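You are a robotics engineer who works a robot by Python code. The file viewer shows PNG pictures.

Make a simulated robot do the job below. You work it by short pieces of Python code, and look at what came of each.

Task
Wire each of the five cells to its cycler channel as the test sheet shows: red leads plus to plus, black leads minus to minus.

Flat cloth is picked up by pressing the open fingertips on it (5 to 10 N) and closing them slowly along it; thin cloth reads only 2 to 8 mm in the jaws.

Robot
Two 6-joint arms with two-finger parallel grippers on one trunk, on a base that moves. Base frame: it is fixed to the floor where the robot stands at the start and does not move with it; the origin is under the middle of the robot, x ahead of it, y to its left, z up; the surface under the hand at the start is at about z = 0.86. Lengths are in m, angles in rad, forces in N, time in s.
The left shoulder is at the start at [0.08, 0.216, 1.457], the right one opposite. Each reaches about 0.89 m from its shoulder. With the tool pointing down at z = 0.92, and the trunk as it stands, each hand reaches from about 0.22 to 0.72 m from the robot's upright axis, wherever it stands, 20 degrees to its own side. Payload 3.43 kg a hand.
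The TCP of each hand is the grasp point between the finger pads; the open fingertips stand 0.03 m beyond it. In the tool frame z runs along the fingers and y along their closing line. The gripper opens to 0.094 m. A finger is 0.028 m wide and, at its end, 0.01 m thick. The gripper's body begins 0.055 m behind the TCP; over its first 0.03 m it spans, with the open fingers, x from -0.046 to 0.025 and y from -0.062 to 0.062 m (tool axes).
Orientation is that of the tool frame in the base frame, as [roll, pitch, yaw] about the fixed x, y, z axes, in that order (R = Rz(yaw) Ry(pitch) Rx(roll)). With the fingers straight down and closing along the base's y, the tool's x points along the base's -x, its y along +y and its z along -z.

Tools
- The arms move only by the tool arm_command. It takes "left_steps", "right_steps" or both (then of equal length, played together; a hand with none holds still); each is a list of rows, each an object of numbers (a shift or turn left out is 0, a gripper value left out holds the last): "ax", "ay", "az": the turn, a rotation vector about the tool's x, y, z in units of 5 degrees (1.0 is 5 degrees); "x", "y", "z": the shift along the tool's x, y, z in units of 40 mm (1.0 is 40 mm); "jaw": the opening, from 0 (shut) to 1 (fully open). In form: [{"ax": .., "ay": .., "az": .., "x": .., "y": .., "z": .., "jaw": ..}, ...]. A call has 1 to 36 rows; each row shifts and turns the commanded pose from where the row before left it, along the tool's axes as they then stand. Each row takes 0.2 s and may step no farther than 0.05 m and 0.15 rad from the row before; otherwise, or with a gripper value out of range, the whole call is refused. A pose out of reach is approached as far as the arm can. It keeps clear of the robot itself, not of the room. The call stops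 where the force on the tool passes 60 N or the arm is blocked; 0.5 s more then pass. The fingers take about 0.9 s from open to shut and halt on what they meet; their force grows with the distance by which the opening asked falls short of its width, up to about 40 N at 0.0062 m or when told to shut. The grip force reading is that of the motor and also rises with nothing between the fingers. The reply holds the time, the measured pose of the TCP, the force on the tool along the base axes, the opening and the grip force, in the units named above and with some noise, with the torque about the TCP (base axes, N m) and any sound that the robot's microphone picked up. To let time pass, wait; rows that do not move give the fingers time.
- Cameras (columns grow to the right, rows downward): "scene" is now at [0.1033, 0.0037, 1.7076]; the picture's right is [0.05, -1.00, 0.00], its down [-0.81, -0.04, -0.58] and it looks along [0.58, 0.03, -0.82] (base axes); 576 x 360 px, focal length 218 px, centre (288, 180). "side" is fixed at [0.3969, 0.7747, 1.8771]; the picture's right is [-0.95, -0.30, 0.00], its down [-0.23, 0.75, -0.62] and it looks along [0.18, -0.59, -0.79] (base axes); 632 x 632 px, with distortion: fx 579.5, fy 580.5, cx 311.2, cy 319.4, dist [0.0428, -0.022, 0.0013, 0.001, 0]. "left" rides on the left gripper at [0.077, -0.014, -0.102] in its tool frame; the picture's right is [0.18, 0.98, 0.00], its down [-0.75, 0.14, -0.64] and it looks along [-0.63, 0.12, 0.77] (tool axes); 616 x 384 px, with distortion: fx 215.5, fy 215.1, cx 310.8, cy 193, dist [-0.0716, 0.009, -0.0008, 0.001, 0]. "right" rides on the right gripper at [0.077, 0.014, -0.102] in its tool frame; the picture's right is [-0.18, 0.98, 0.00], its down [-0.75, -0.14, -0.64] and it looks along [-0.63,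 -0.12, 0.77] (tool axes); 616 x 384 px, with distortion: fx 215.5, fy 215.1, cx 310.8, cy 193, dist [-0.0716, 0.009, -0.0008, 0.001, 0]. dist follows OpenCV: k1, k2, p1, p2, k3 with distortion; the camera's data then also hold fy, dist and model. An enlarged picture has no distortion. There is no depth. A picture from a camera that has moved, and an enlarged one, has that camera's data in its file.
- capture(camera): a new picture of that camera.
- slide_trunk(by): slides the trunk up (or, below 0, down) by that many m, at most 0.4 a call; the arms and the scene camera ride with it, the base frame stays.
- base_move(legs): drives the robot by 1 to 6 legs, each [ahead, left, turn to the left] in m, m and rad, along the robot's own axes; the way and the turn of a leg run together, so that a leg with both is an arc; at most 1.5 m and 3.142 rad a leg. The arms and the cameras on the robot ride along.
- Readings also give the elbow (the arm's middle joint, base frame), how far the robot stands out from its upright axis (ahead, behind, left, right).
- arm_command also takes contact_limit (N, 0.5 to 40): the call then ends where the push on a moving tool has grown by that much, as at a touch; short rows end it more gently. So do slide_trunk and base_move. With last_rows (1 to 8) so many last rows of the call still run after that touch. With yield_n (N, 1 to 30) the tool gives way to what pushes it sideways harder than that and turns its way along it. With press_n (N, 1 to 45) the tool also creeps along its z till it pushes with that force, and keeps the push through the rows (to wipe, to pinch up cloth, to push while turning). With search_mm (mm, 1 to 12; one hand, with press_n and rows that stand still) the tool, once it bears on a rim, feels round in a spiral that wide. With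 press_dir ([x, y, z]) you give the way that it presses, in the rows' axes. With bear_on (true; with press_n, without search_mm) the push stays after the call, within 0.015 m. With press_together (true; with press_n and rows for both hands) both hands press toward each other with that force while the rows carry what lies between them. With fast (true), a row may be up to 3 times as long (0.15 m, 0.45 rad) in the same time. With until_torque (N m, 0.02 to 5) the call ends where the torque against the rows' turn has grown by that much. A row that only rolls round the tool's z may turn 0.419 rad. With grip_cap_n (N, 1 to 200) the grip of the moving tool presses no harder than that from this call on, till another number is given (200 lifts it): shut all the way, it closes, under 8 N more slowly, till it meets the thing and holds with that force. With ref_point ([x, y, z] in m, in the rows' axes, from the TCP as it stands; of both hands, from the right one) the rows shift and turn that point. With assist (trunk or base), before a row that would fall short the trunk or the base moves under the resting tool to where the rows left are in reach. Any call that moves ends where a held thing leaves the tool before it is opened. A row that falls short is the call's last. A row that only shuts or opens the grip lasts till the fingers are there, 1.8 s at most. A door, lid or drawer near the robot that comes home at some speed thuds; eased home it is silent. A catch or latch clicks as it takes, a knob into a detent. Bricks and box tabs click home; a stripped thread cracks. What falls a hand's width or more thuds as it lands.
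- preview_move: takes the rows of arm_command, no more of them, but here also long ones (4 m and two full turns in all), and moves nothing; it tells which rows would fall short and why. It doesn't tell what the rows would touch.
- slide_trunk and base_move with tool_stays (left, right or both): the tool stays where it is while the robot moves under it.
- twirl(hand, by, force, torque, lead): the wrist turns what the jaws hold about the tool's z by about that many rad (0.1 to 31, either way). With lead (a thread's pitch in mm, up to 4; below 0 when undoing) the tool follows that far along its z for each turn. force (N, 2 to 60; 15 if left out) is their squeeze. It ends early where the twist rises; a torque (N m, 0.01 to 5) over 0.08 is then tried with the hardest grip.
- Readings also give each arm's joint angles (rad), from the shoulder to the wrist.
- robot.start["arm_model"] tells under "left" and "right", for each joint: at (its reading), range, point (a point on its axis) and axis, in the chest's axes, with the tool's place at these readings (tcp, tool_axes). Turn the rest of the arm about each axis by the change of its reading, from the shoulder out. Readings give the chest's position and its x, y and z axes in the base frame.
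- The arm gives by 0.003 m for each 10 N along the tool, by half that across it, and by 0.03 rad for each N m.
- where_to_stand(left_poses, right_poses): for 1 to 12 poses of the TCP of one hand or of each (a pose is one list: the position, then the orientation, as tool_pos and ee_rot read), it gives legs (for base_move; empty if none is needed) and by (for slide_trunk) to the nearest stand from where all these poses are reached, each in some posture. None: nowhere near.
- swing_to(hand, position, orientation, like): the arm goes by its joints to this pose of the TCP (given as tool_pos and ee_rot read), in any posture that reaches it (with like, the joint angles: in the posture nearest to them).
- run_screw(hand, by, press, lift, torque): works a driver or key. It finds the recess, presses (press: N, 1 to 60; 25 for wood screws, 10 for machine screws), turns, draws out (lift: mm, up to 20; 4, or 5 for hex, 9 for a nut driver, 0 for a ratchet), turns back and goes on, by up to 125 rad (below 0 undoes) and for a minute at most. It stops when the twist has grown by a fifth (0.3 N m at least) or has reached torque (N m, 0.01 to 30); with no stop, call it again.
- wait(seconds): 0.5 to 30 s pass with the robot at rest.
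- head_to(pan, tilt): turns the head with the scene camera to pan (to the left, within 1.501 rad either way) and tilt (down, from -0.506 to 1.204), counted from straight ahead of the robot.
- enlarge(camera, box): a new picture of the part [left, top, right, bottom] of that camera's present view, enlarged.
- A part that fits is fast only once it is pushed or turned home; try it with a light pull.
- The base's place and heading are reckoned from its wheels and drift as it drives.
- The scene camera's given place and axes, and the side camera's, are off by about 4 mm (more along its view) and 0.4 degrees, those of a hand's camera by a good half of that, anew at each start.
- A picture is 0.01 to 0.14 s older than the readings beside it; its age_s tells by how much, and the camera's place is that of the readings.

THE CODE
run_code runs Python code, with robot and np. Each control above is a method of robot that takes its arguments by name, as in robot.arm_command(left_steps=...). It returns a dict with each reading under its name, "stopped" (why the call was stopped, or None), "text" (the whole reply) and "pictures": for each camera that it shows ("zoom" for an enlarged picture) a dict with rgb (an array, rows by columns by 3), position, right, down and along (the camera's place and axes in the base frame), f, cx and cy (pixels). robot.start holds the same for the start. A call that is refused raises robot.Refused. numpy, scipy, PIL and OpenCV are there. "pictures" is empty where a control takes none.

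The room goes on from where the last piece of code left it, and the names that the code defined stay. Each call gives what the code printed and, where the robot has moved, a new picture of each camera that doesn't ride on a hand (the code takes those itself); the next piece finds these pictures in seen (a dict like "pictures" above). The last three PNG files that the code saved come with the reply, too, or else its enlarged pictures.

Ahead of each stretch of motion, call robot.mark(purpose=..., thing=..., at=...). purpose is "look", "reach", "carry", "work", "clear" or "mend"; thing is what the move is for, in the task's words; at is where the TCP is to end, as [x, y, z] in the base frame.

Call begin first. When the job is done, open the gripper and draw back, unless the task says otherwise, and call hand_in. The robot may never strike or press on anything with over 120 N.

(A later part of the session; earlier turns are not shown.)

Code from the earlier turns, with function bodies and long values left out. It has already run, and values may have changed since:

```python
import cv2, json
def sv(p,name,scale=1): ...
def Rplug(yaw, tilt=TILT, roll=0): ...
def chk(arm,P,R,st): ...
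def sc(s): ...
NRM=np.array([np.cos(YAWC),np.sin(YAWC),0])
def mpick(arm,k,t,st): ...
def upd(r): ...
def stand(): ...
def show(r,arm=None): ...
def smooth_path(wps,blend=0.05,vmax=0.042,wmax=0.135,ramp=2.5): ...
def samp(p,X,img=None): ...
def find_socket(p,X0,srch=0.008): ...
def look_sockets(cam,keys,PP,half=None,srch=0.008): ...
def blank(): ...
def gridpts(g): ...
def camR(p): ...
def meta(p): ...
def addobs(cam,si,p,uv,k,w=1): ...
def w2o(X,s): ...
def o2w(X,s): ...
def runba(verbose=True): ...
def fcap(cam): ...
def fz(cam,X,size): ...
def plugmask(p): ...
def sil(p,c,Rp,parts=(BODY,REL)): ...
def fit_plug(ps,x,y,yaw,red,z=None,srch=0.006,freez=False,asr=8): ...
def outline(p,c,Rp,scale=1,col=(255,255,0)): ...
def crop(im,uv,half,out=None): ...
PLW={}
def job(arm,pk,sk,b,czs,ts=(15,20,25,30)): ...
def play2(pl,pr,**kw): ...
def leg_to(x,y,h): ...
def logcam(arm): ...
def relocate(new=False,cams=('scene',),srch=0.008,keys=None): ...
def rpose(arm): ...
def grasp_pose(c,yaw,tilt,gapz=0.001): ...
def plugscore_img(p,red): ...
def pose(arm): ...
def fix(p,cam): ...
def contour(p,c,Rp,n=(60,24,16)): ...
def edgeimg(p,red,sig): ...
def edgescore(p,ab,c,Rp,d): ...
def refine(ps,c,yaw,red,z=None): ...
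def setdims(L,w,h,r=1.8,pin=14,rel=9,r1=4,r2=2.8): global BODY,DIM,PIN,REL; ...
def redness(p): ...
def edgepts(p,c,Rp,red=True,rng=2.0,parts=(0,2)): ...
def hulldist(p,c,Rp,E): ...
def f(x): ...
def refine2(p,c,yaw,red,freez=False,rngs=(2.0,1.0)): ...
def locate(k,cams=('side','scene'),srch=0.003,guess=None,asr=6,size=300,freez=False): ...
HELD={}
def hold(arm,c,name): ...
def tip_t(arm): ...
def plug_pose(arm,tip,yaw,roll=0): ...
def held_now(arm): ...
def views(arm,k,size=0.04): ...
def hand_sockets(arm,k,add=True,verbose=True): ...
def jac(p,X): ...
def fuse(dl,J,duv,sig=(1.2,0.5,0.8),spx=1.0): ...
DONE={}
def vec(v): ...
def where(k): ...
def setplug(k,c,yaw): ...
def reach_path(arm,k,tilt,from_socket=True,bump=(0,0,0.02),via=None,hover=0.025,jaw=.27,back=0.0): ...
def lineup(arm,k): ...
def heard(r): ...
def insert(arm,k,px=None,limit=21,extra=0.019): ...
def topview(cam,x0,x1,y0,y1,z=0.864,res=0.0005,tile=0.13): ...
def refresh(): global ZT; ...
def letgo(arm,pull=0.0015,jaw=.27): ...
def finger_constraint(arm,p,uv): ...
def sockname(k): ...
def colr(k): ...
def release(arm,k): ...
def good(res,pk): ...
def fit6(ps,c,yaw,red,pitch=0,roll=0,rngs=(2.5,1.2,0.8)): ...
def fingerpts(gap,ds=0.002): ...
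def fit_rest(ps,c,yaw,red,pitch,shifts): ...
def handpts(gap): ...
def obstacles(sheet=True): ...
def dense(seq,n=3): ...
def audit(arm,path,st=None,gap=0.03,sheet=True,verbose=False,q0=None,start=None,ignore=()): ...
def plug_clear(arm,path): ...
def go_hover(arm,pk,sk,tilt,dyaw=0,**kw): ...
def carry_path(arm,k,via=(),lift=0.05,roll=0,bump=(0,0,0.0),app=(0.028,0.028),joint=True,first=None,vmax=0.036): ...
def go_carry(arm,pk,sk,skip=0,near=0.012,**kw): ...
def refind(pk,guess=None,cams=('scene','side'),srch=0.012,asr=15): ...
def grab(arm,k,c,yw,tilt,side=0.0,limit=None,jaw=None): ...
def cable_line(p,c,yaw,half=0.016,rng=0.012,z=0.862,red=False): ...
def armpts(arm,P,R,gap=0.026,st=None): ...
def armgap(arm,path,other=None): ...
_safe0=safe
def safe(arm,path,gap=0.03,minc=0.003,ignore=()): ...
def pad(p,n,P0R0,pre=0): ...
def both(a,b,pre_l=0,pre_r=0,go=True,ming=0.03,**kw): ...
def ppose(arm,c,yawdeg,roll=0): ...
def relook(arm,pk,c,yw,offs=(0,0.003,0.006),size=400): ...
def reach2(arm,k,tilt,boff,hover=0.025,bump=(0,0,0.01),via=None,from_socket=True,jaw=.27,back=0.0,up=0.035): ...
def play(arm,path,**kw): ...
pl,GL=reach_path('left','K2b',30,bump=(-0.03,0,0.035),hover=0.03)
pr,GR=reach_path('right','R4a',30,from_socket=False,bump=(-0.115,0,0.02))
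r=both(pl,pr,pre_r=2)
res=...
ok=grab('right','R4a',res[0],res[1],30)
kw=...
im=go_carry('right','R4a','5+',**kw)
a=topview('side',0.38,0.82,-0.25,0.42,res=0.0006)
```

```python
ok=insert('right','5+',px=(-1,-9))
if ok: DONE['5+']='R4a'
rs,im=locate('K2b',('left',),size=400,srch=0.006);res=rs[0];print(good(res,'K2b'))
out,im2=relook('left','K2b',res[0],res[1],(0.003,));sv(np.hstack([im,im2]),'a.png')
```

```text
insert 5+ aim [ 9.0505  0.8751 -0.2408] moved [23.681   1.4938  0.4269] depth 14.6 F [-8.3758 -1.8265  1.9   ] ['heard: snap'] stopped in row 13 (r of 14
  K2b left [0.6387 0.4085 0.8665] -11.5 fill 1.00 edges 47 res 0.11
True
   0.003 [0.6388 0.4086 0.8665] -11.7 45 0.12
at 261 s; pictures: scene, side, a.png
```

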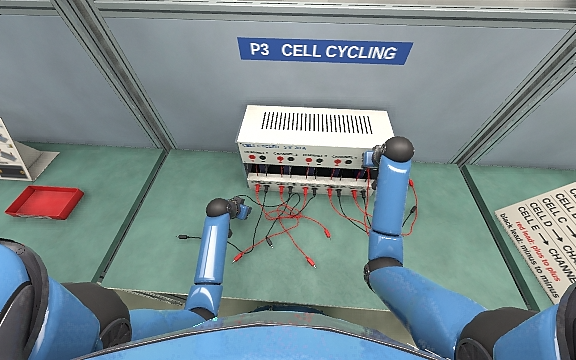

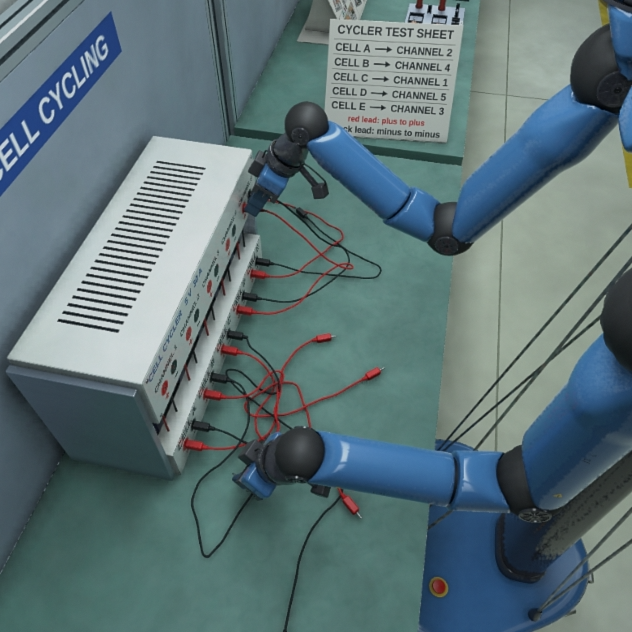

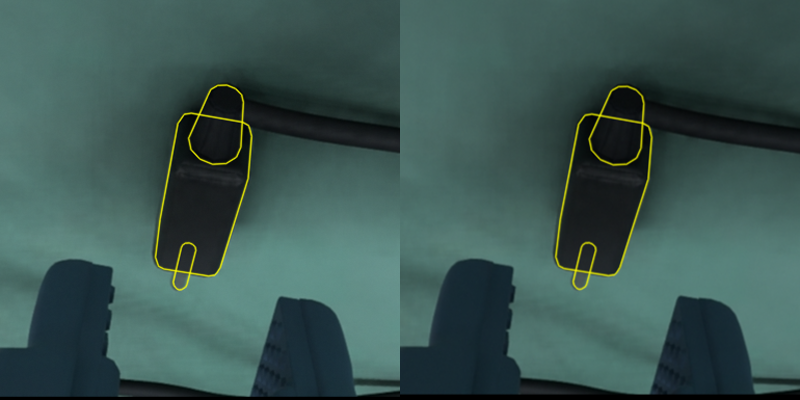

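```python
release('right','5+')
P,R=pose('right')
RP=Rplug(np.radians(5),np.radians(25));PP=np.array([0.64,-0.31,1.09])
w=[(P,R,.27),(P-0.04*R[:,2]-0.005*NRM,R,.27),(np.array([0.70,-0.17,1.15]),R,.27),(PP,RP,.27)]
pth=smooth_path(w,blend=0.05)
print(np.array([np.r_[p[0]+0.03*p[1][:,2]] for p in pth]))
if safe('right',pth):
    robot.mark(purpose='clear',thing='red lead in channel 5 plus',at=vec(PP))
    r=play('right',pth);show(r,'right')
    rs,im=locate('K2b',('left',),size=400,srch=0.004);res=rs[0];sv(im,'a.png')
    if good(res,'K2b') and grab('left','K2b',res[0],res[1],30):
        via=[ppose('left',(0.645,0.33,1.0),-8),ppose('left',(0.69,0.17,1.11),0)]
        kw=dict(via=via,first=[0,-0.005,0.035],joint=False,vmax=0.032,app=(0.035,0.015))
        pth,Ppre=carry_path('left','4-',**kw)
        print(np.round(plug_clear('left',pth)*1e3).astype(int));print(safe('left',pth,0.013))
```

```text
light pull: F(n,l,z) [3.7527 0.4972 1.4   ] moved [-1.2807 -0.3622 -0.1831] []
[[ 0.7753 -0.0455  1.1011]
 [ 0.7619 -0.0487  1.1187]
 [ 0.7445 -0.0799  1.1276]
 [ 0.7324 -0.1156  1.1265]
 [ 0.7203 -0.1511  1.1232]
 [ 0.707  -0.1856  1.115 ]
 [ 0.6928 -0.2185  1.1023]
 [ 0.6785 -0.2508  1.0882]
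 [ 0.6641 -0.2831  1.0741]
 [ 0.6555 -0.3024  1.0656]
 [ 0.6526 -0.3089  1.0628]]
  rows 11 joint margin 0.15  reach 0.226 jump 0.03 {'cycler/fing': (0.006, 0), 'walls/fing': (0.017, 0), 'plug5-/fing': (0.009, 1), 'plug5+/fing': (0.004, 1)}
  other arm 0.308 at row 0
t 265.5 stopped: None
  right [ 0.6389 -0.3126  1.0899] [ 3.139  0.429 -3.054] F [-0.7, -0.4, -0.1] T [0.0, 0.03, 0.02] gap 0.0259 0.1 q [ 0.8   0.27  0.    1.9   0.31 -1.84 -0.65]
  stand [0.1352 0.1537 0.0998 1.4703] ["right joints allow a turn about the tool's z of: [3.665, -2.269]"]
  K2b left [0.6349 0.4092 0.8665] -10.9 fill 1.00 edges 30 res 0.13
  grab: None gap 0.0124 40.4 F [-0.2, 0.4, -0.2] err [ 0.8936 -0.9803  0.4328]
held {'c': array([0.0008, 0.    , 0.0322]), 'a': array([-0.8661,  0.    ,  0.4999]), 'tilt': np.float64(0.5234817681638273), 'name': 'K2b'}
[61 57 56 58 69 85 89 84 79 74 69 64 59 56 52 49 45 31 14  8]
  rows 20 joint margin 0.24  reach 0.085 jump 0.05 {'table': (0.004, 0)}
  other arm 0.178 at row 17
True
at 267 s; pictures: scene, side, a.png
```

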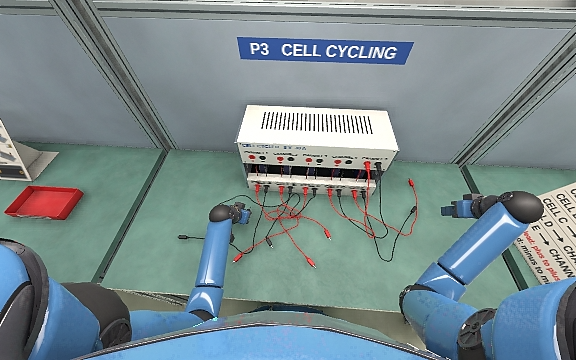

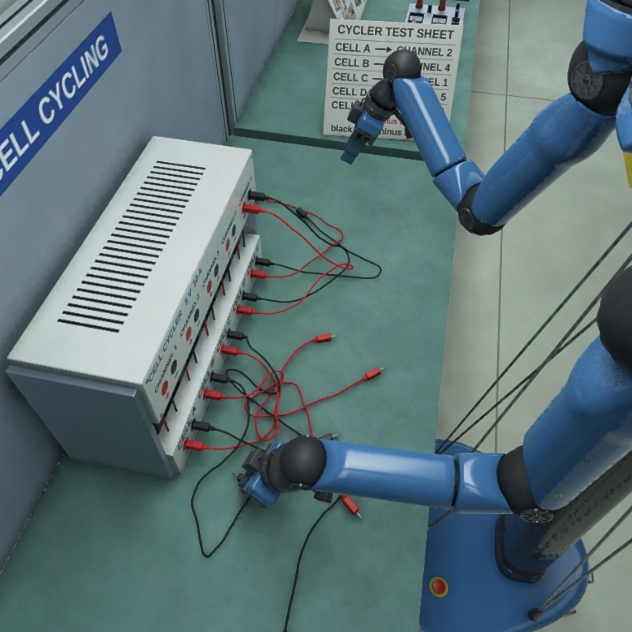

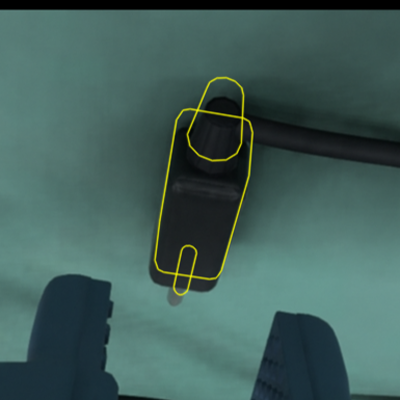

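```python
hold('left',np.array([0.6388,0.4086,0.8665]),'K2b')
via=[ppose('left',(0.645,0.33,1.0),-8),ppose('left',(0.69,0.17,1.11),0)]
kw=dict(via=via,first=[0,-0.005,0.035],joint=False,vmax=0.032,app=(0.035,0.015))
im=go_carry('left','K2b','4-',**kw)
if im is not None: sv(im,'a.png')
a=topview('side',0.40,0.85,-0.2,0.5,res=0.0006);sv(a,'b.png')
```

```text
held {'c': array([-0.0026,  0.    ,  0.0342]), 'a': array([-0.8661,  0.    ,  0.4999]), 'tilt': np.float64(0.5234817681638273), 'name': 'K2b'}
  plug clearance (mm) [58 53 52 55 68 85 89 84 79 74 69 64 59 56 52 49 45 31 14  8]
  rows 20 joint margin 0.23  reach 0.088 jump 0.05 {'table': (0.004, 0)}
  other arm 0.176 at row 17
t 271.7 stopped: None
  left [0.7336 0.0201 1.1216] [-3.14   0.528 -3.061] F [-0.4, 0.1, -0.4] T [0.01, -0.02, 0.0] gap 0.0124 40.0 q [-0.79  0.7   0.    1.25 -0.36 -1.56  0.71]
  stand [0.135  0.1538 0.0998 1.4703] ["left joints allow a turn about the tool's z of: [3.665, -2.269]"]
  hand sees [('3+', 72, np.float64(12.08)), ('3-', 72, np.float64(12.09)), ('5+', 49, np.float64(12.15)), ('5-', 49, np.float64(12.06))] shift n,l,z [-1.0449 -0.8359  0.5513]
  socket - tip (n,l,z) [ 7.8831 -1.1738  1.4871] axis [-0.0797  0.266 ]
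  side: disc edges 72 px/mm [[-12.2, -3.8, -1.3], [-1.9, 8.6, -9.4]]
at 272 s; pictures: scene, side, a.png, b.png
```

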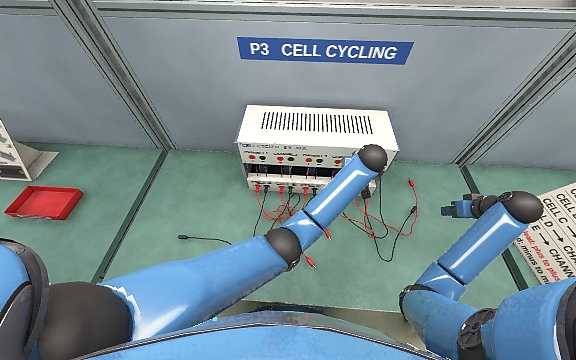

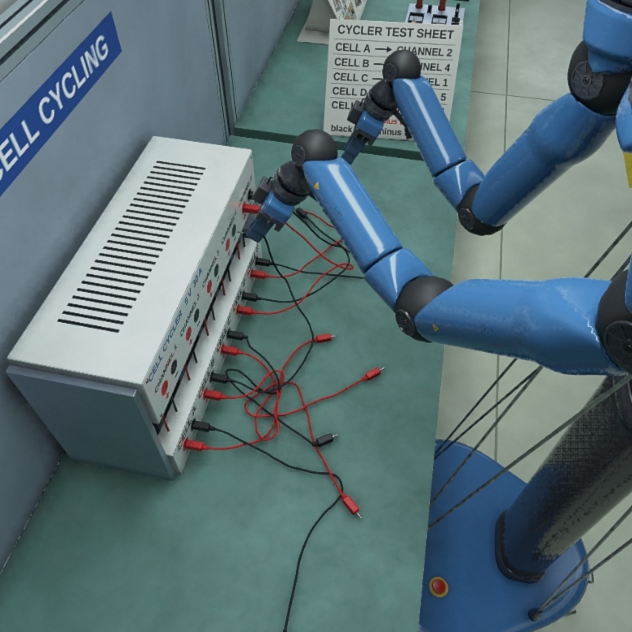

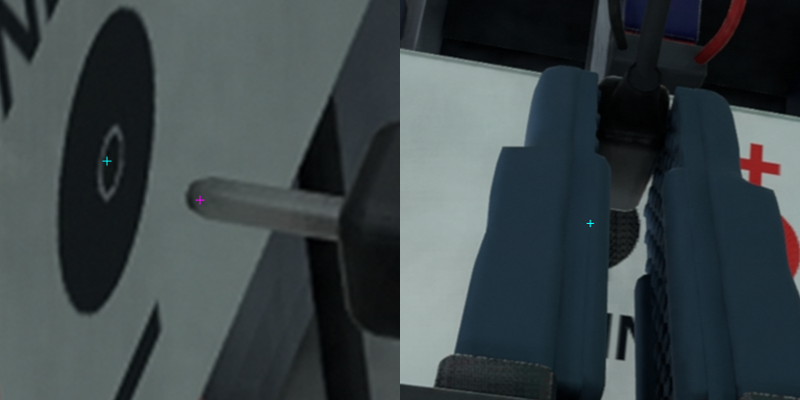

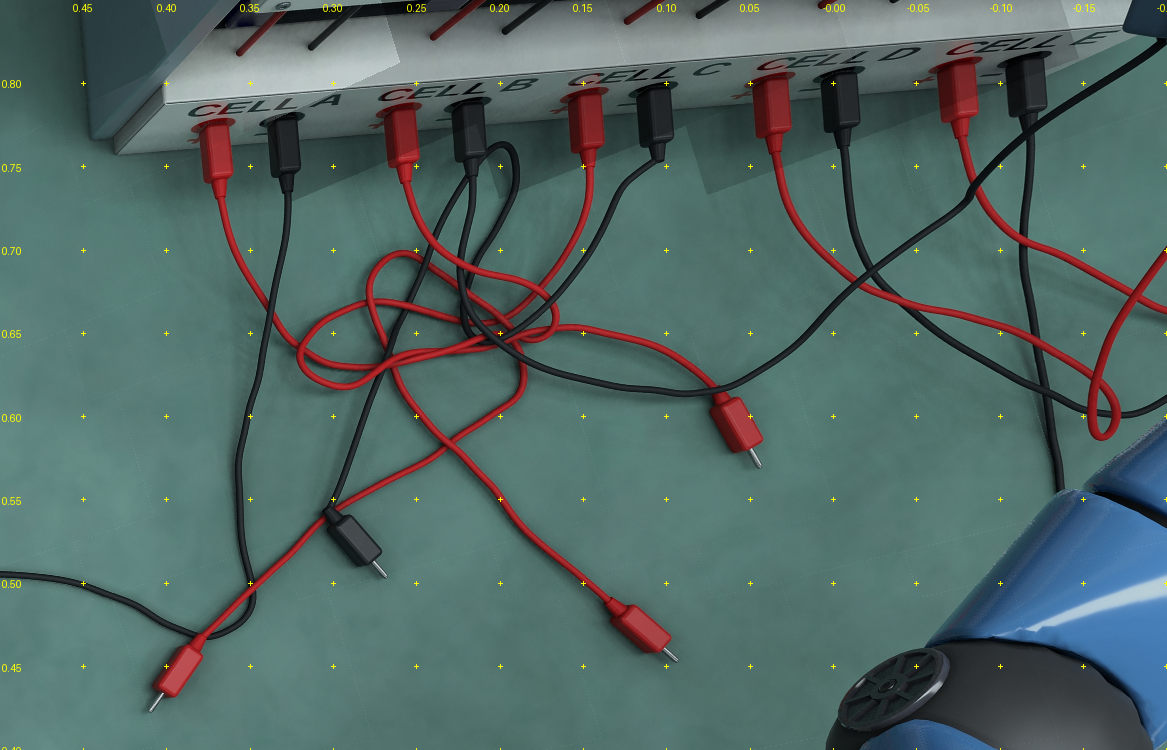

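```python
ok=insert('left','4-',px=(-13,-3))
if ok: DONE['4-']='K2b'
a=topview('side',0.40,0.85,-0.2,0.5,res=0.0006);sv(a,'b.png')
p=fz('right',np.array([0.66,0.05,0.96]),0.16);sv(cv2.resize(p['rgb'],None,fx=1.6,fy=1.6,interpolation=cv2.INTER_CUBIC),'c.png')
```

```text
insert 4- aim [ 6.8685 -1.1982  1.3603] moved [21.6838 -1.2127  1.8217] depth 14.8 F [-6.2201  0.0046  1.6   ] ['heard: snap'] stopped in row 13 (l of 14
at 276 s; pictures: scene, side, b.png, c.png
```

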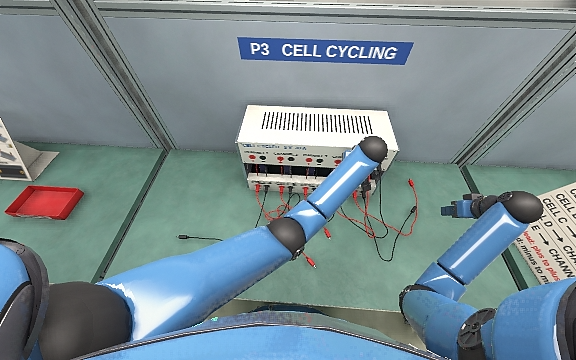

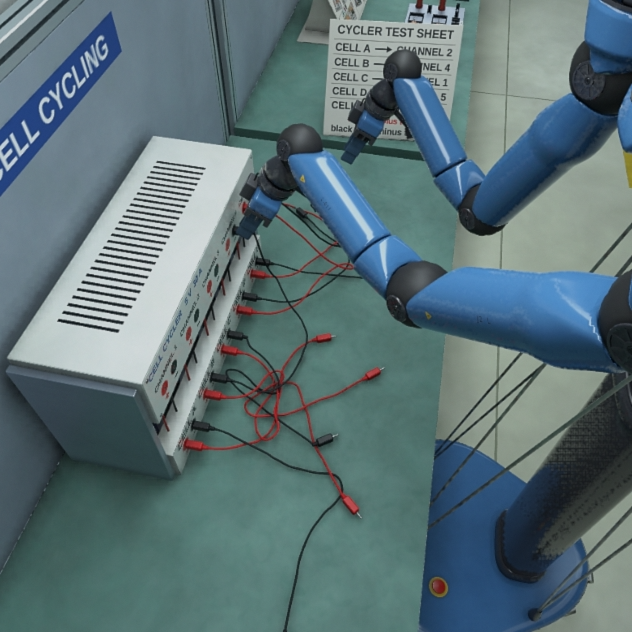

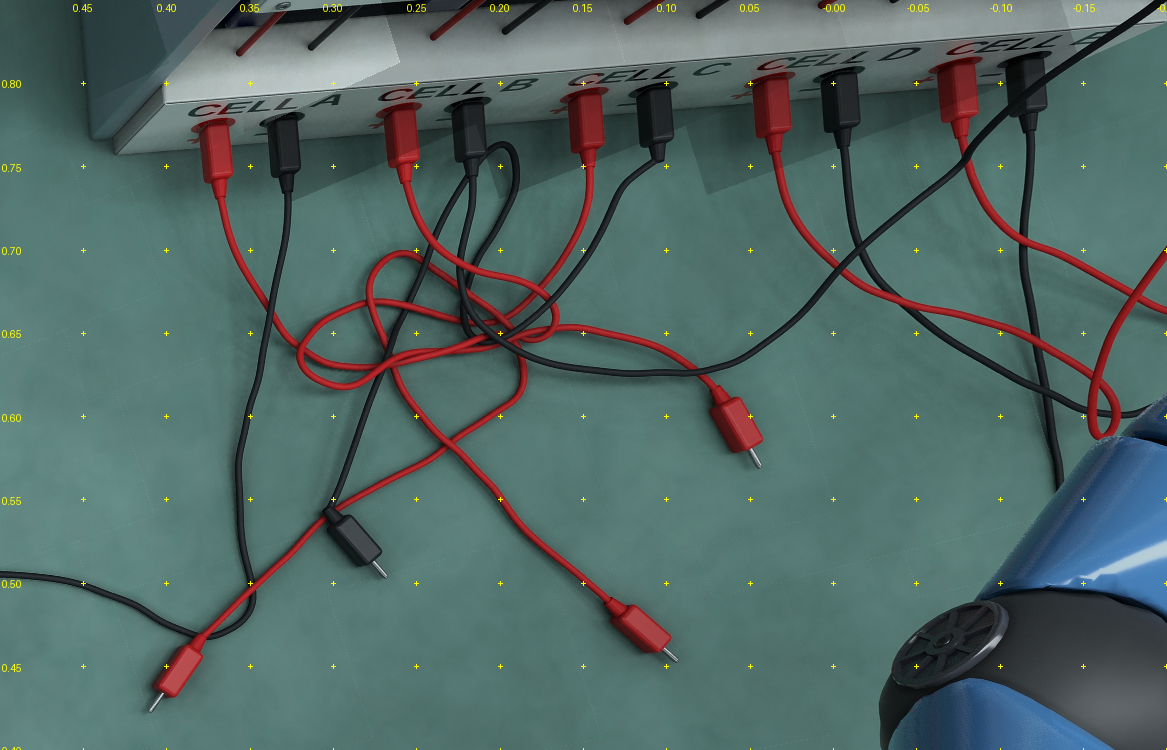

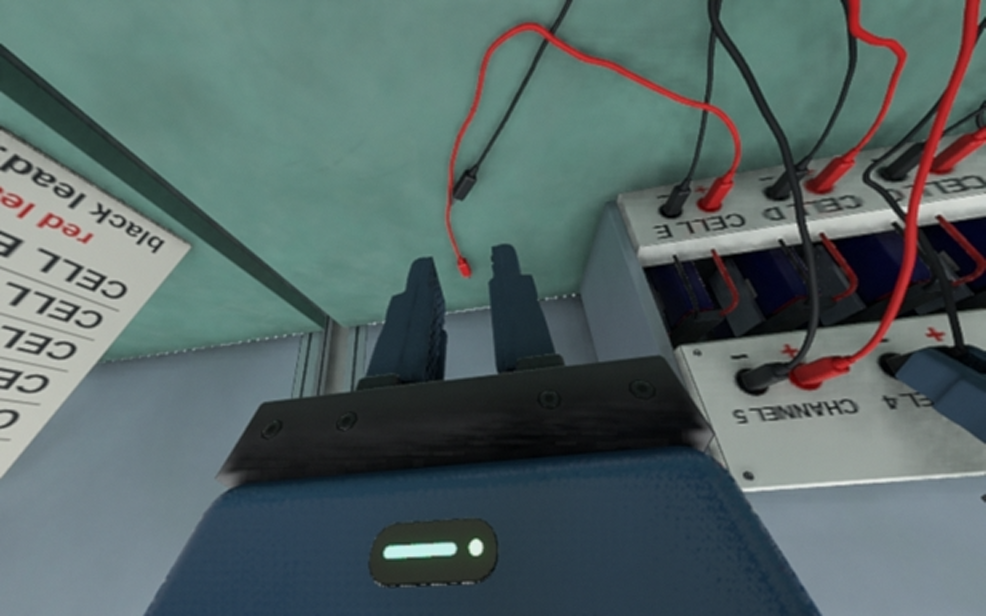

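```python
release('left','4-')
r=upd(robot.slide_trunk(by=0.033));show(r,'left')
o,im0=refind('K3a',None,('side',))
P,R=pose('left')
pth,G=reach_path('left','K3a',24,from_socket=False,via=[(P-0.03*NRM+[0,0.015,0.005],R,.27)],bump=(-0.05,0,0.0))
print(np.array([np.r_[p[0]+0.03*p[1][:,2],sc(chk('left',p[0],p[1],stand()))] for p in pth]))
print(safe('left',pth));sv(im0,'a.png')
```

```text
light pull: F(n,l,z) [1.4927 1.0825 3.1   ] moved [-0.5554  0.2105 -0.5559] []
t 278.2 stopped: None
  left [0.7549 0.021  1.1528] [ 3.136  0.503 -3.058] F [-1.1, 0.3, -0.8] T [-0.02, 0.0, 0.02] gap 0.0255 0.2 q [-0.77  0.76  0.    1.14 -0.34 -1.52  0.7 ]
  stand [0.1366 0.1545 0.0998 1.5029] []
  K3a side [0.5256 0.2886 0.8665] -138.7 fill 0.97 edges 34 res 0.11
[[0.7622 0.0252 1.1277 0.4626]
 [0.7413 0.0372 1.1268 0.4041]
 [0.7281 0.0513 1.1157 0.3626]
 [0.7159 0.0685 1.0998 0.3326]
 [0.7036 0.0859 1.0838 0.3045]
 [0.6913 0.1027 1.0687 0.2815]
 [0.6789 0.1188 1.0543 0.2617]
 [0.6665 0.1351 1.04   0.2418]
 [0.6539 0.1513 1.0262 0.2231]
 [0.6421 0.1655 1.0138 0.2124]
 [0.6301 0.1799 1.0015 0.1997]
 [0.6178 0.1944 0.9895 0.1854]
 [0.6068 0.2068 0.979  0.1785]
 [0.5959 0.2187 0.969  0.1709]
 [0.5852 0.2304 0.9595 0.1598]
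 [0.5751 0.2411 0.9507 0.1517]
 [0.5659 0.2506 0.9428 0.1477]
 [0.557  0.2596 0.9355 0.1385]
 [0.5488 0.2679 0.929  0.1261]
 [0.5417 0.2749 0.9232 0.1242]
 [0.5353 0.2811 0.9181 0.1169]
 [0.5302 0.2856 0.913  0.1081]
 [0.5267 0.2896 0.8999 0.137 ]
 [0.5267 0.2896 0.8917 0.1625]]
  rows 24 joint margin 0.11  reach 0.073 jump 0.05 {'cycler/fing': (0.012, 0), 'walls/fing': (0.023, 0), 'plug4-/fing': (0.02, 0)}
  other arm 0.192 at row 1
True
at 278 s; pictures: scene, side, a.png
```

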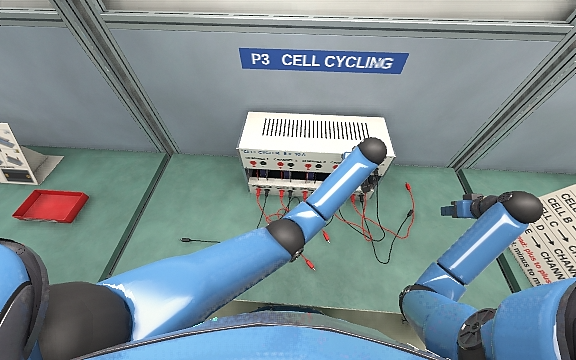

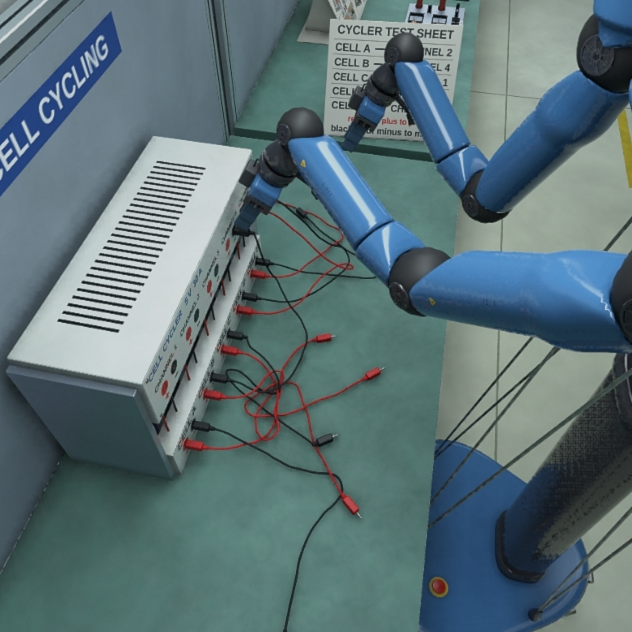

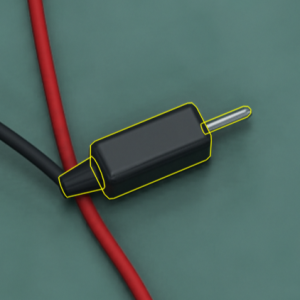

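```python
robot.mark(purpose='reach',thing='black lead for channel 1 minus',at=vec(G))
r=play('left',pth);show(r,'left')
rs,im=locate('K3a',('left',),size=400,srch=0.004);res=rs[0];print(good(res,'K3a'))
out,im2=relook('left','K3a',res[0],res[1],(0.003,));sv(np.hstack([im,im2]),'a.png')
a=topview('side',0.40,0.85,-0.2,0.5,res=0.0006);sv(a,'b.png')
a=topview('scene',0.40,0.85,-0.2,0.5,res=0.0006);sv(a,'c.png')
```

```text
t 283.5 stopped: None
  left [0.536  0.2977 0.9204] [-3.14   0.417  0.718] F [0.0, -0.1, 0.1] T [0.01, -0.01, -0.02] gap 0.0255 0.1 q [-0.16  0.14  0.    1.42  0.3  -1.85 -2.32]
  stand [0.1362 0.1548 0.0998 1.5029] ["left joints allow a turn about the tool's z of: [0.698, -5.236]"]
  K3a left [0.5244 0.2875 0.8665] -138.4 fill 0.94 edges 36 res 0.08
True
   0.003 [0.524  0.2872 0.8665] -138.8 45 0.09
at 283 s; pictures: scene, side, a.png, b.png, c.png
```

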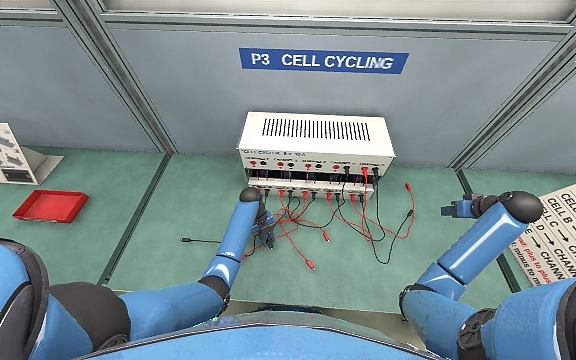

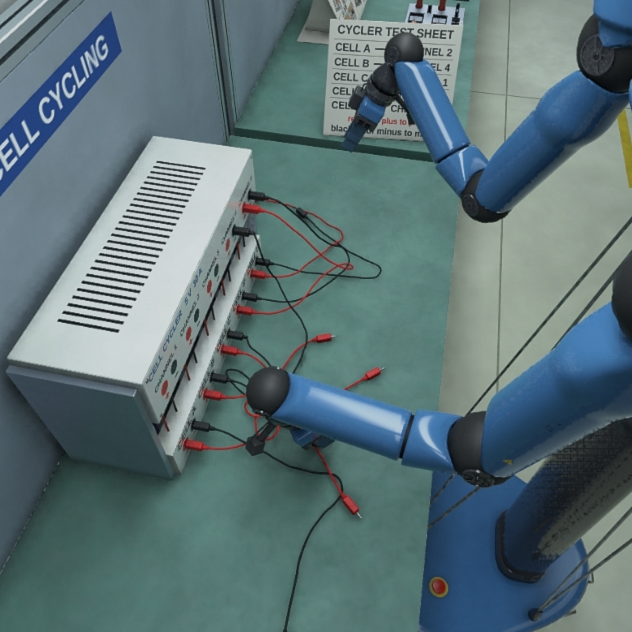

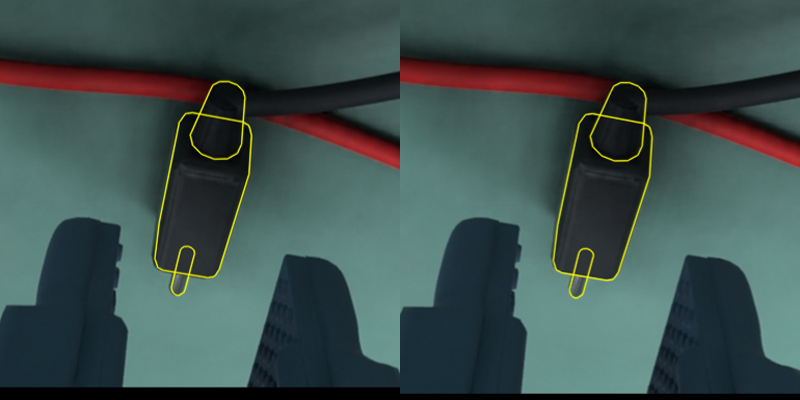

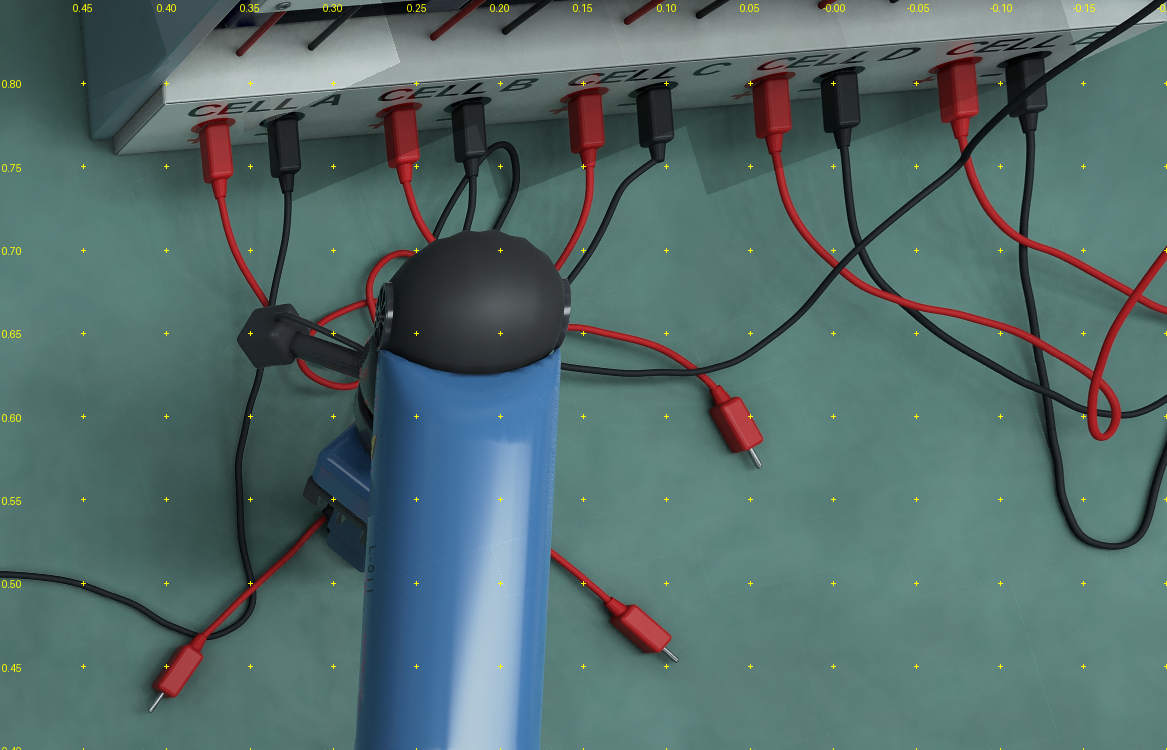

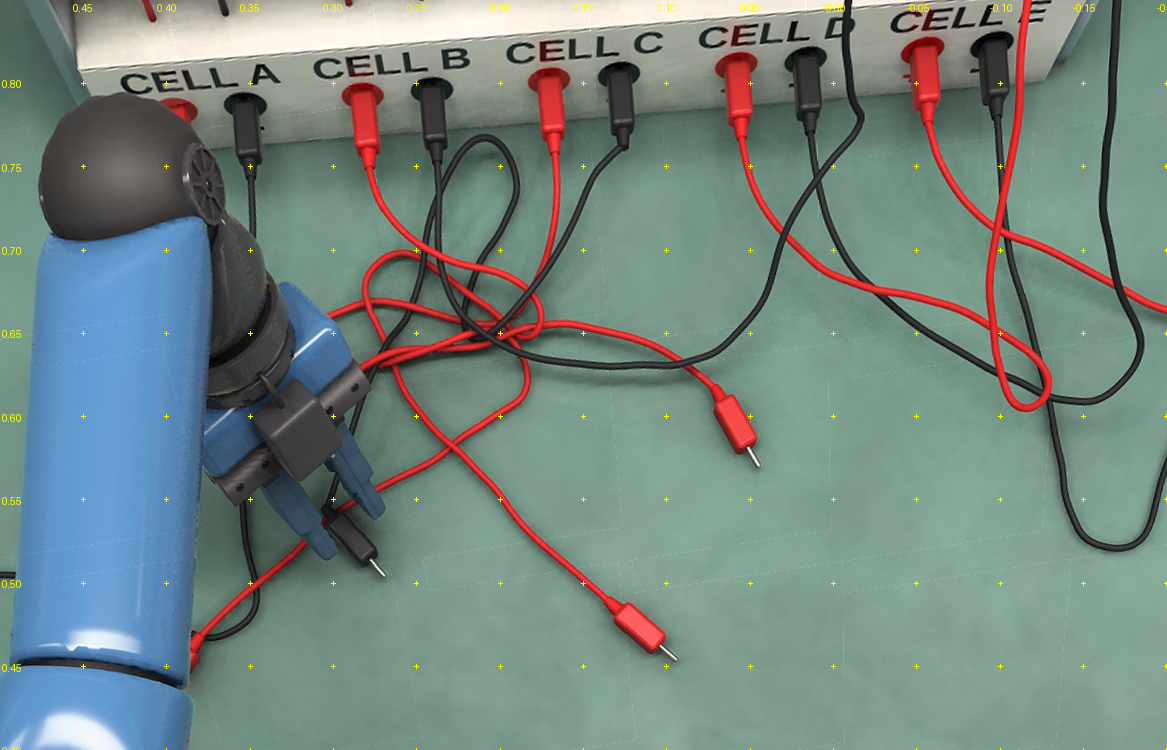

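```python
res=out[0]
ok=grab('left','K3a',res[0],res[1],24)
if ok:
    via=[ppose('left',(0.405,0.305,0.90),-85),ppose('left',(0.47,0.335,0.98),-45),ppose('left',(0.60,0.34,1.06),-12)]
    kw=dict(via=via,first=[-0.015,0,0.014],joint=False,vmax=0.028,app=(0.04,0.003))
    pth,Ppre=carry_path('left','1-',**kw)
    print(np.round(plug_clear('left',pth)*1e3).astype(int));print(safe('left',pth,0.013))
    print(np.array([np.r_[p[0]+p[1]@HELD['left']['c'],chk('left',p[0],p[1],stand())[0][[0,1,3,5]]] for p in pth]))
blank()
```

```text
grab: None gap 0.0126 39.9 F [0.5, 0.2, -1.3] err [ 0.541  -0.0806  0.3661]
held {'c': array([-0.0012,  0.    ,  0.0316]), 'a': array([-0.912 ,  0.    ,  0.4102]), 'tilt': np.float64(0.42271026813255863), 'name': 'K3a'}
[187 193 206 219 235 252 267 283 296 301 289 275 263 250 235 217 202 184 159 134 108  83  57  30  13   8]
  rows 26 joint margin 0.19  reach 0.102 jump 0.05 {'table': (0.003, 0)}
  other arm 0.321 at row 25
True
[[ 0.5204  0.2868  0.8702 -0.1629  0.1404  1.3449 -1.7821]
 [ 0.5067  0.2878  0.879  -0.1625  0.0954  1.4291 -1.8197]
 [ 0.4946  0.2889  0.8828 -0.1408  0.0348  1.5133 -1.8122]
 [ 0.481   0.2906  0.8857 -0.1154 -0.0333  1.5984 -1.7924]
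 [ 0.4663  0.2929  0.8884 -0.0889 -0.1055  1.6819 -1.7651]
 [ 0.4517  0.2954  0.8912 -0.062  -0.1783  1.76   -1.7304]
 [ 0.4371  0.2981  0.8939 -0.0349 -0.2518  1.8326 -1.6887]
 [ 0.4237  0.3011  0.8971 -0.0079 -0.323   1.8989 -1.6424]
 [ 0.4169  0.3047  0.9031  0.0167 -0.3777  1.9568 -1.6018]
 [ 0.4177  0.3092  0.9131  0.0374 -0.413   2.012  -1.5743]
 [ 0.4273  0.3145  0.9271  0.0489 -0.423   2.0624 -1.5619]
 [ 0.4397  0.3201  0.9423  0.0519 -0.4227  2.1096 -1.5543]
 [ 0.452   0.3259  0.9574  0.0481 -0.4189  2.1547 -1.548 ]
 [ 0.4652  0.331   0.9717  0.0327 -0.4086  2.1927 -1.5414]
 [ 0.4833  0.3348  0.9872  0.0062 -0.3753  2.2194 -1.552 ]
 [ 0.507   0.3362  1.0025 -0.0305 -0.3175  2.2266 -1.5756]
 [ 0.531   0.337   1.0172 -0.0667 -0.2536  2.224  -1.6035]
 [ 0.5549  0.338   1.0319 -0.0998 -0.1851  2.2135 -1.6364]
 [ 0.5786  0.339   1.0466 -0.1297 -0.1127  2.1944 -1.6726]
 [ 0.6029  0.3399  1.0601 -0.1566 -0.0365  2.1618 -1.7063]
 [ 0.6279  0.3401  1.0717 -0.1759  0.042   2.1135 -1.7331]
 [ 0.6532  0.3402  1.0825 -0.193   0.1207  2.0542 -1.7528]
 [ 0.6789  0.3407  1.0922 -0.2083  0.1995  1.9838 -1.7652]
 [ 0.7059  0.3418  1.0954 -0.2042  0.2704  1.8941 -1.7477]
 [ 0.7222  0.3432  1.0942 -0.1972  0.3085  1.8329 -1.7243]
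 [ 0.7277  0.3436  1.0941 -0.195   0.3219  1.8127 -1.7173]]
at 285 s; pictures: scene, side, a.png
```

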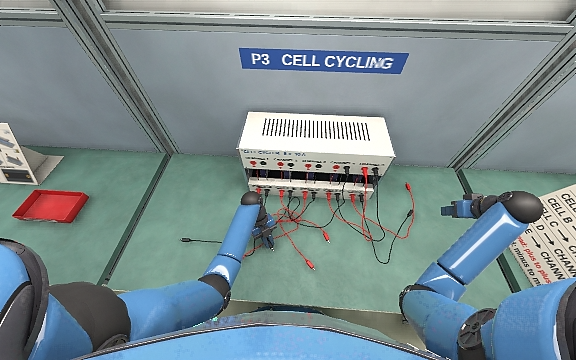

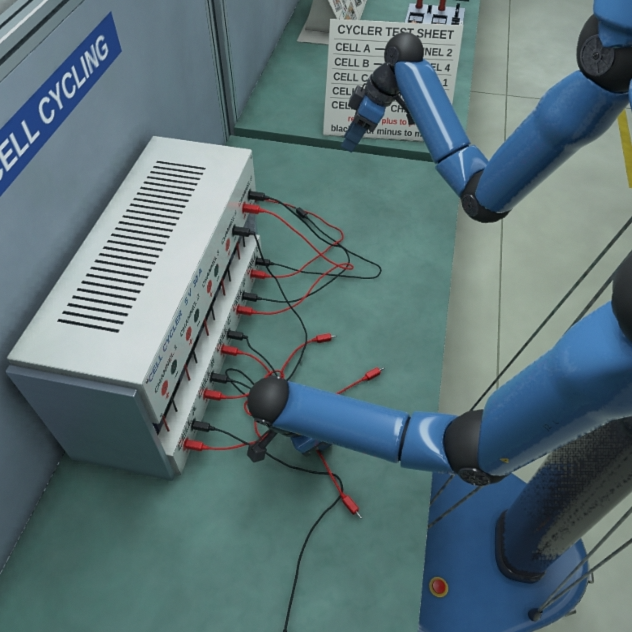

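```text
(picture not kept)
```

```python
im=go_carry('left','K3a','1-',**kw)
if im is not None: sv(im,'a.png')
a=topview('side',0.40,0.85,-0.2,0.5,res=0.0006);sv(a,'b.png')
a=topview('scene',0.40,0.85,-0.2,0.5,res=0.0006);sv(a,'c.png')
```

```text
plug clearance (mm) [187 193 206 219 235 252 267 283 296 301 289 275 263 250 235 217 202 184 159 134 108  83  57  30  13   8]
  rows 26 joint margin 0.19  reach 0.102 jump 0.05 {'table': (0.003, 0)}
  other arm 0.321 at row 25
t 291.0 stopped: None
  left [0.7134 0.3431 1.1228] [ 3.138  0.427 -3.059] F [-0.5, -0.6, -0.8] T [0.03, 0.0, 0.0] gap 0.0126 40.3 q [-0.19  0.32  0.    1.82 -0.08 -1.72  0.15]
  stand [0.1361 0.1547 0.0998 1.5029] ["left joints allow a turn about the tool's z of: [3.142, -2.793]"]
  hand sees [('2+', 72, np.float64(12.03)), ('2-', 72, np.float64(12.07))] shift n,l,z [-0.5011  0.1873  0.3199]
  socket - tip (n,l,z) [ 7.8378 -0.9694  0.8204] axis [0.1756 0.194 ]
  side: disc edges 72 px/mm [[-14.6, -5.5, -2.9], [-2.8, 12.6, -8.5]]
at 291 s; pictures: scene, side, a.png, b.png, c.png
```

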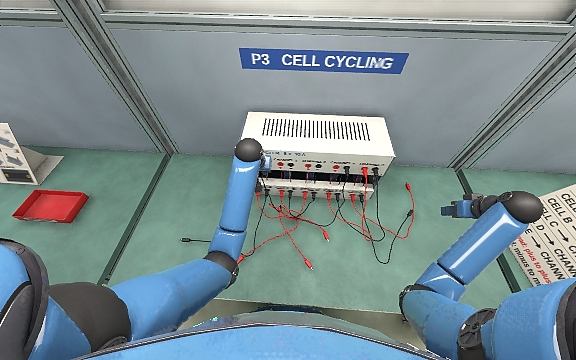

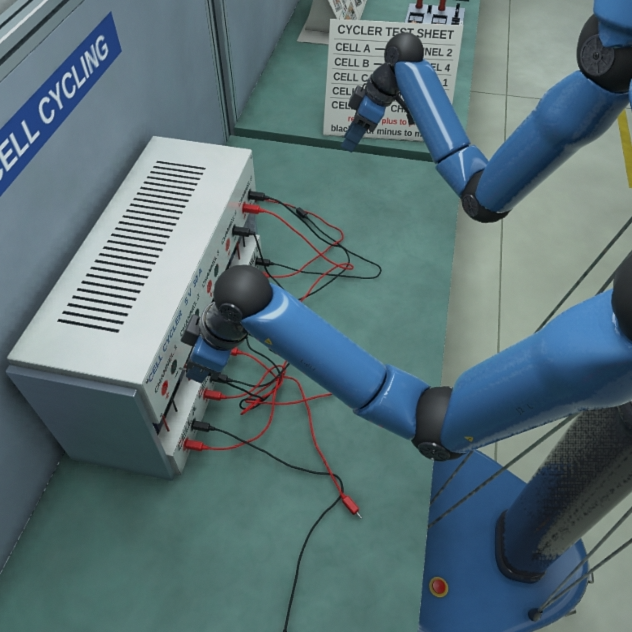

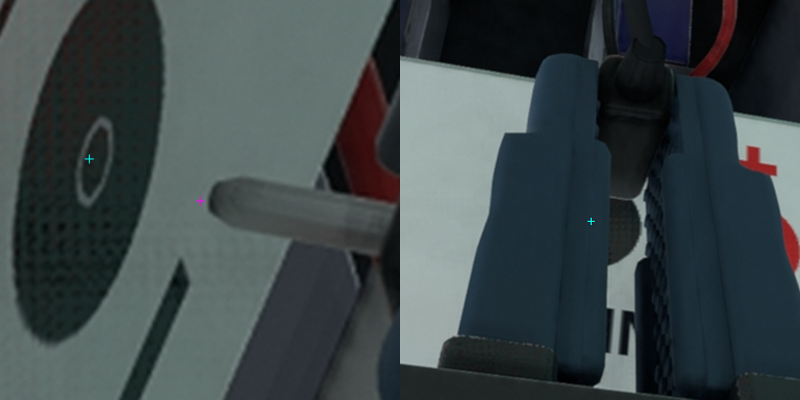

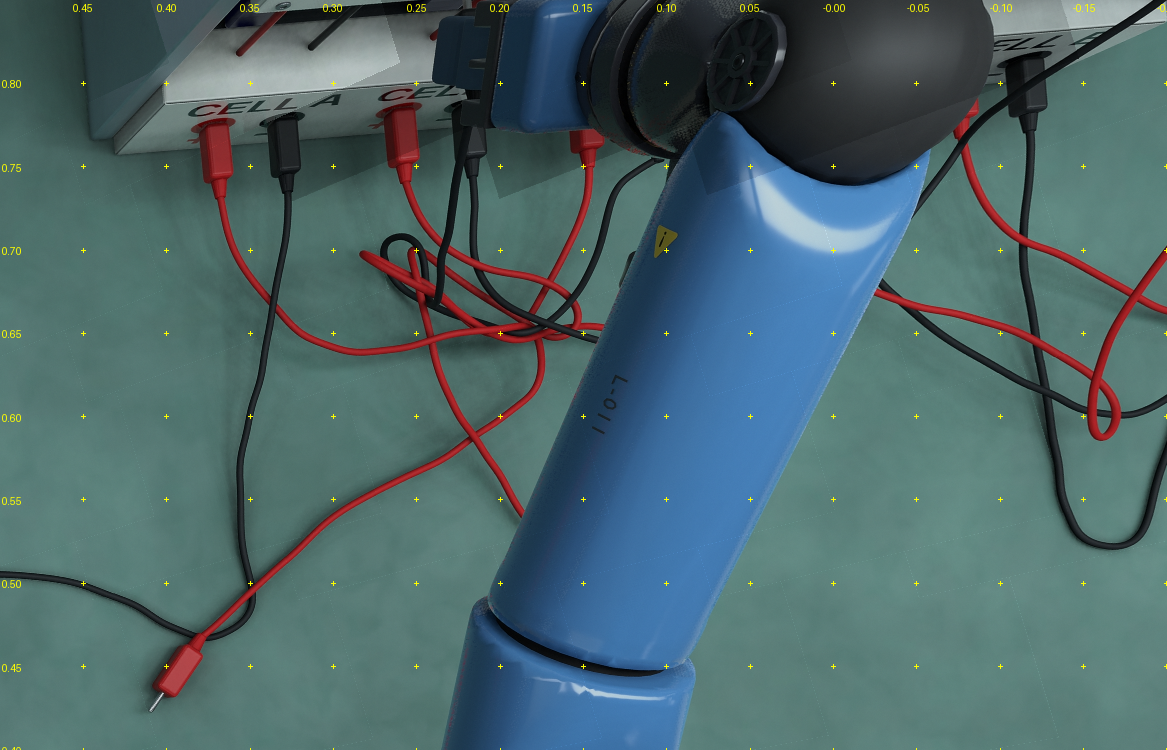

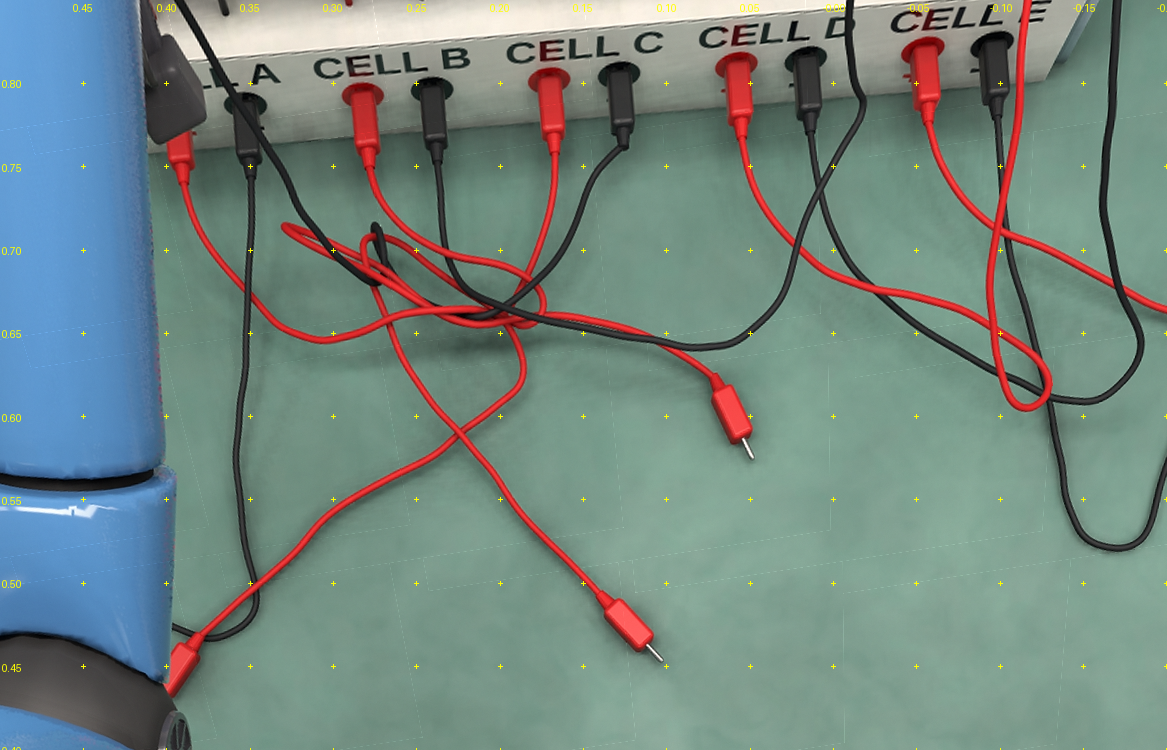

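```python
ok=insert('left','1-',px=(8,1))
if ok: DONE['1-']='K3a'
ims=[]
for pk,g in (('R1b',(0.603,0.06,-160)),('R2b',(0.478,0.122,-133))):
    o,im=refind(pk,g,('scene',));ims.append(im)
o,im=refind('R3b',(0.445,0.392,135),('side',));ims.append(im)
sv(np.hstack(ims),'a.png')
a=topview('scene',0.40,0.85,-0.2,0.5,res=0.0006);sv(a,'c.png')
PL={k:(where(k)[0][0],where(k)[0][1],np.degrees(where(k)[1])) for k in PLW};st=stand();T=(10,15,20,25,30,35)
for arm in('left','right'):
    for k in('R1b','R2b','R3b'): print(arm,k,[round(float(mpick(arm,k,t,st)),2) for t in T])
```

```text
insert 1- aim [ 8.3535 -0.9208  0.8439] moved [22.8913 -0.8852  1.9591] depth 14.5 F [-7.5425  1.0152  0.5   ] ['heard: snap'] stopped in row 14 (l of 14
  R1b scene [0.6007 0.0622 0.8665] -152.9 fill 0.88 edges 59 res 0.16
  R2b scene [0.4778 0.1282 0.8665] -137.9 fill 0.88 edges 61 res 0.20
  R3b side [0.4443 0.3985 0.8665] 149.6 fill 0.91 edges 39 res 0.19
left R1b [0.1, 0.01, -9.0, -9.0, -9.0, -9.0]
left R2b [0.31, 0.29, 0.28, 0.26, 0.25, 0.23]
left R3b [0.18, 0.11, 0.05, -0.01, -0.05, -0.1]
right R1b [0.01, 0.01, 0.0, -0.01, -0.01, -0.03]
right R2b [-0.05, -0.06, -0.06, -0.06, -0.07, -0.09]
right R3b [0.35, 0.33, 0.29, 0.24, 0.17, 0.1]
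at 294 s; pictures: scene, side, a.png, c.png
```

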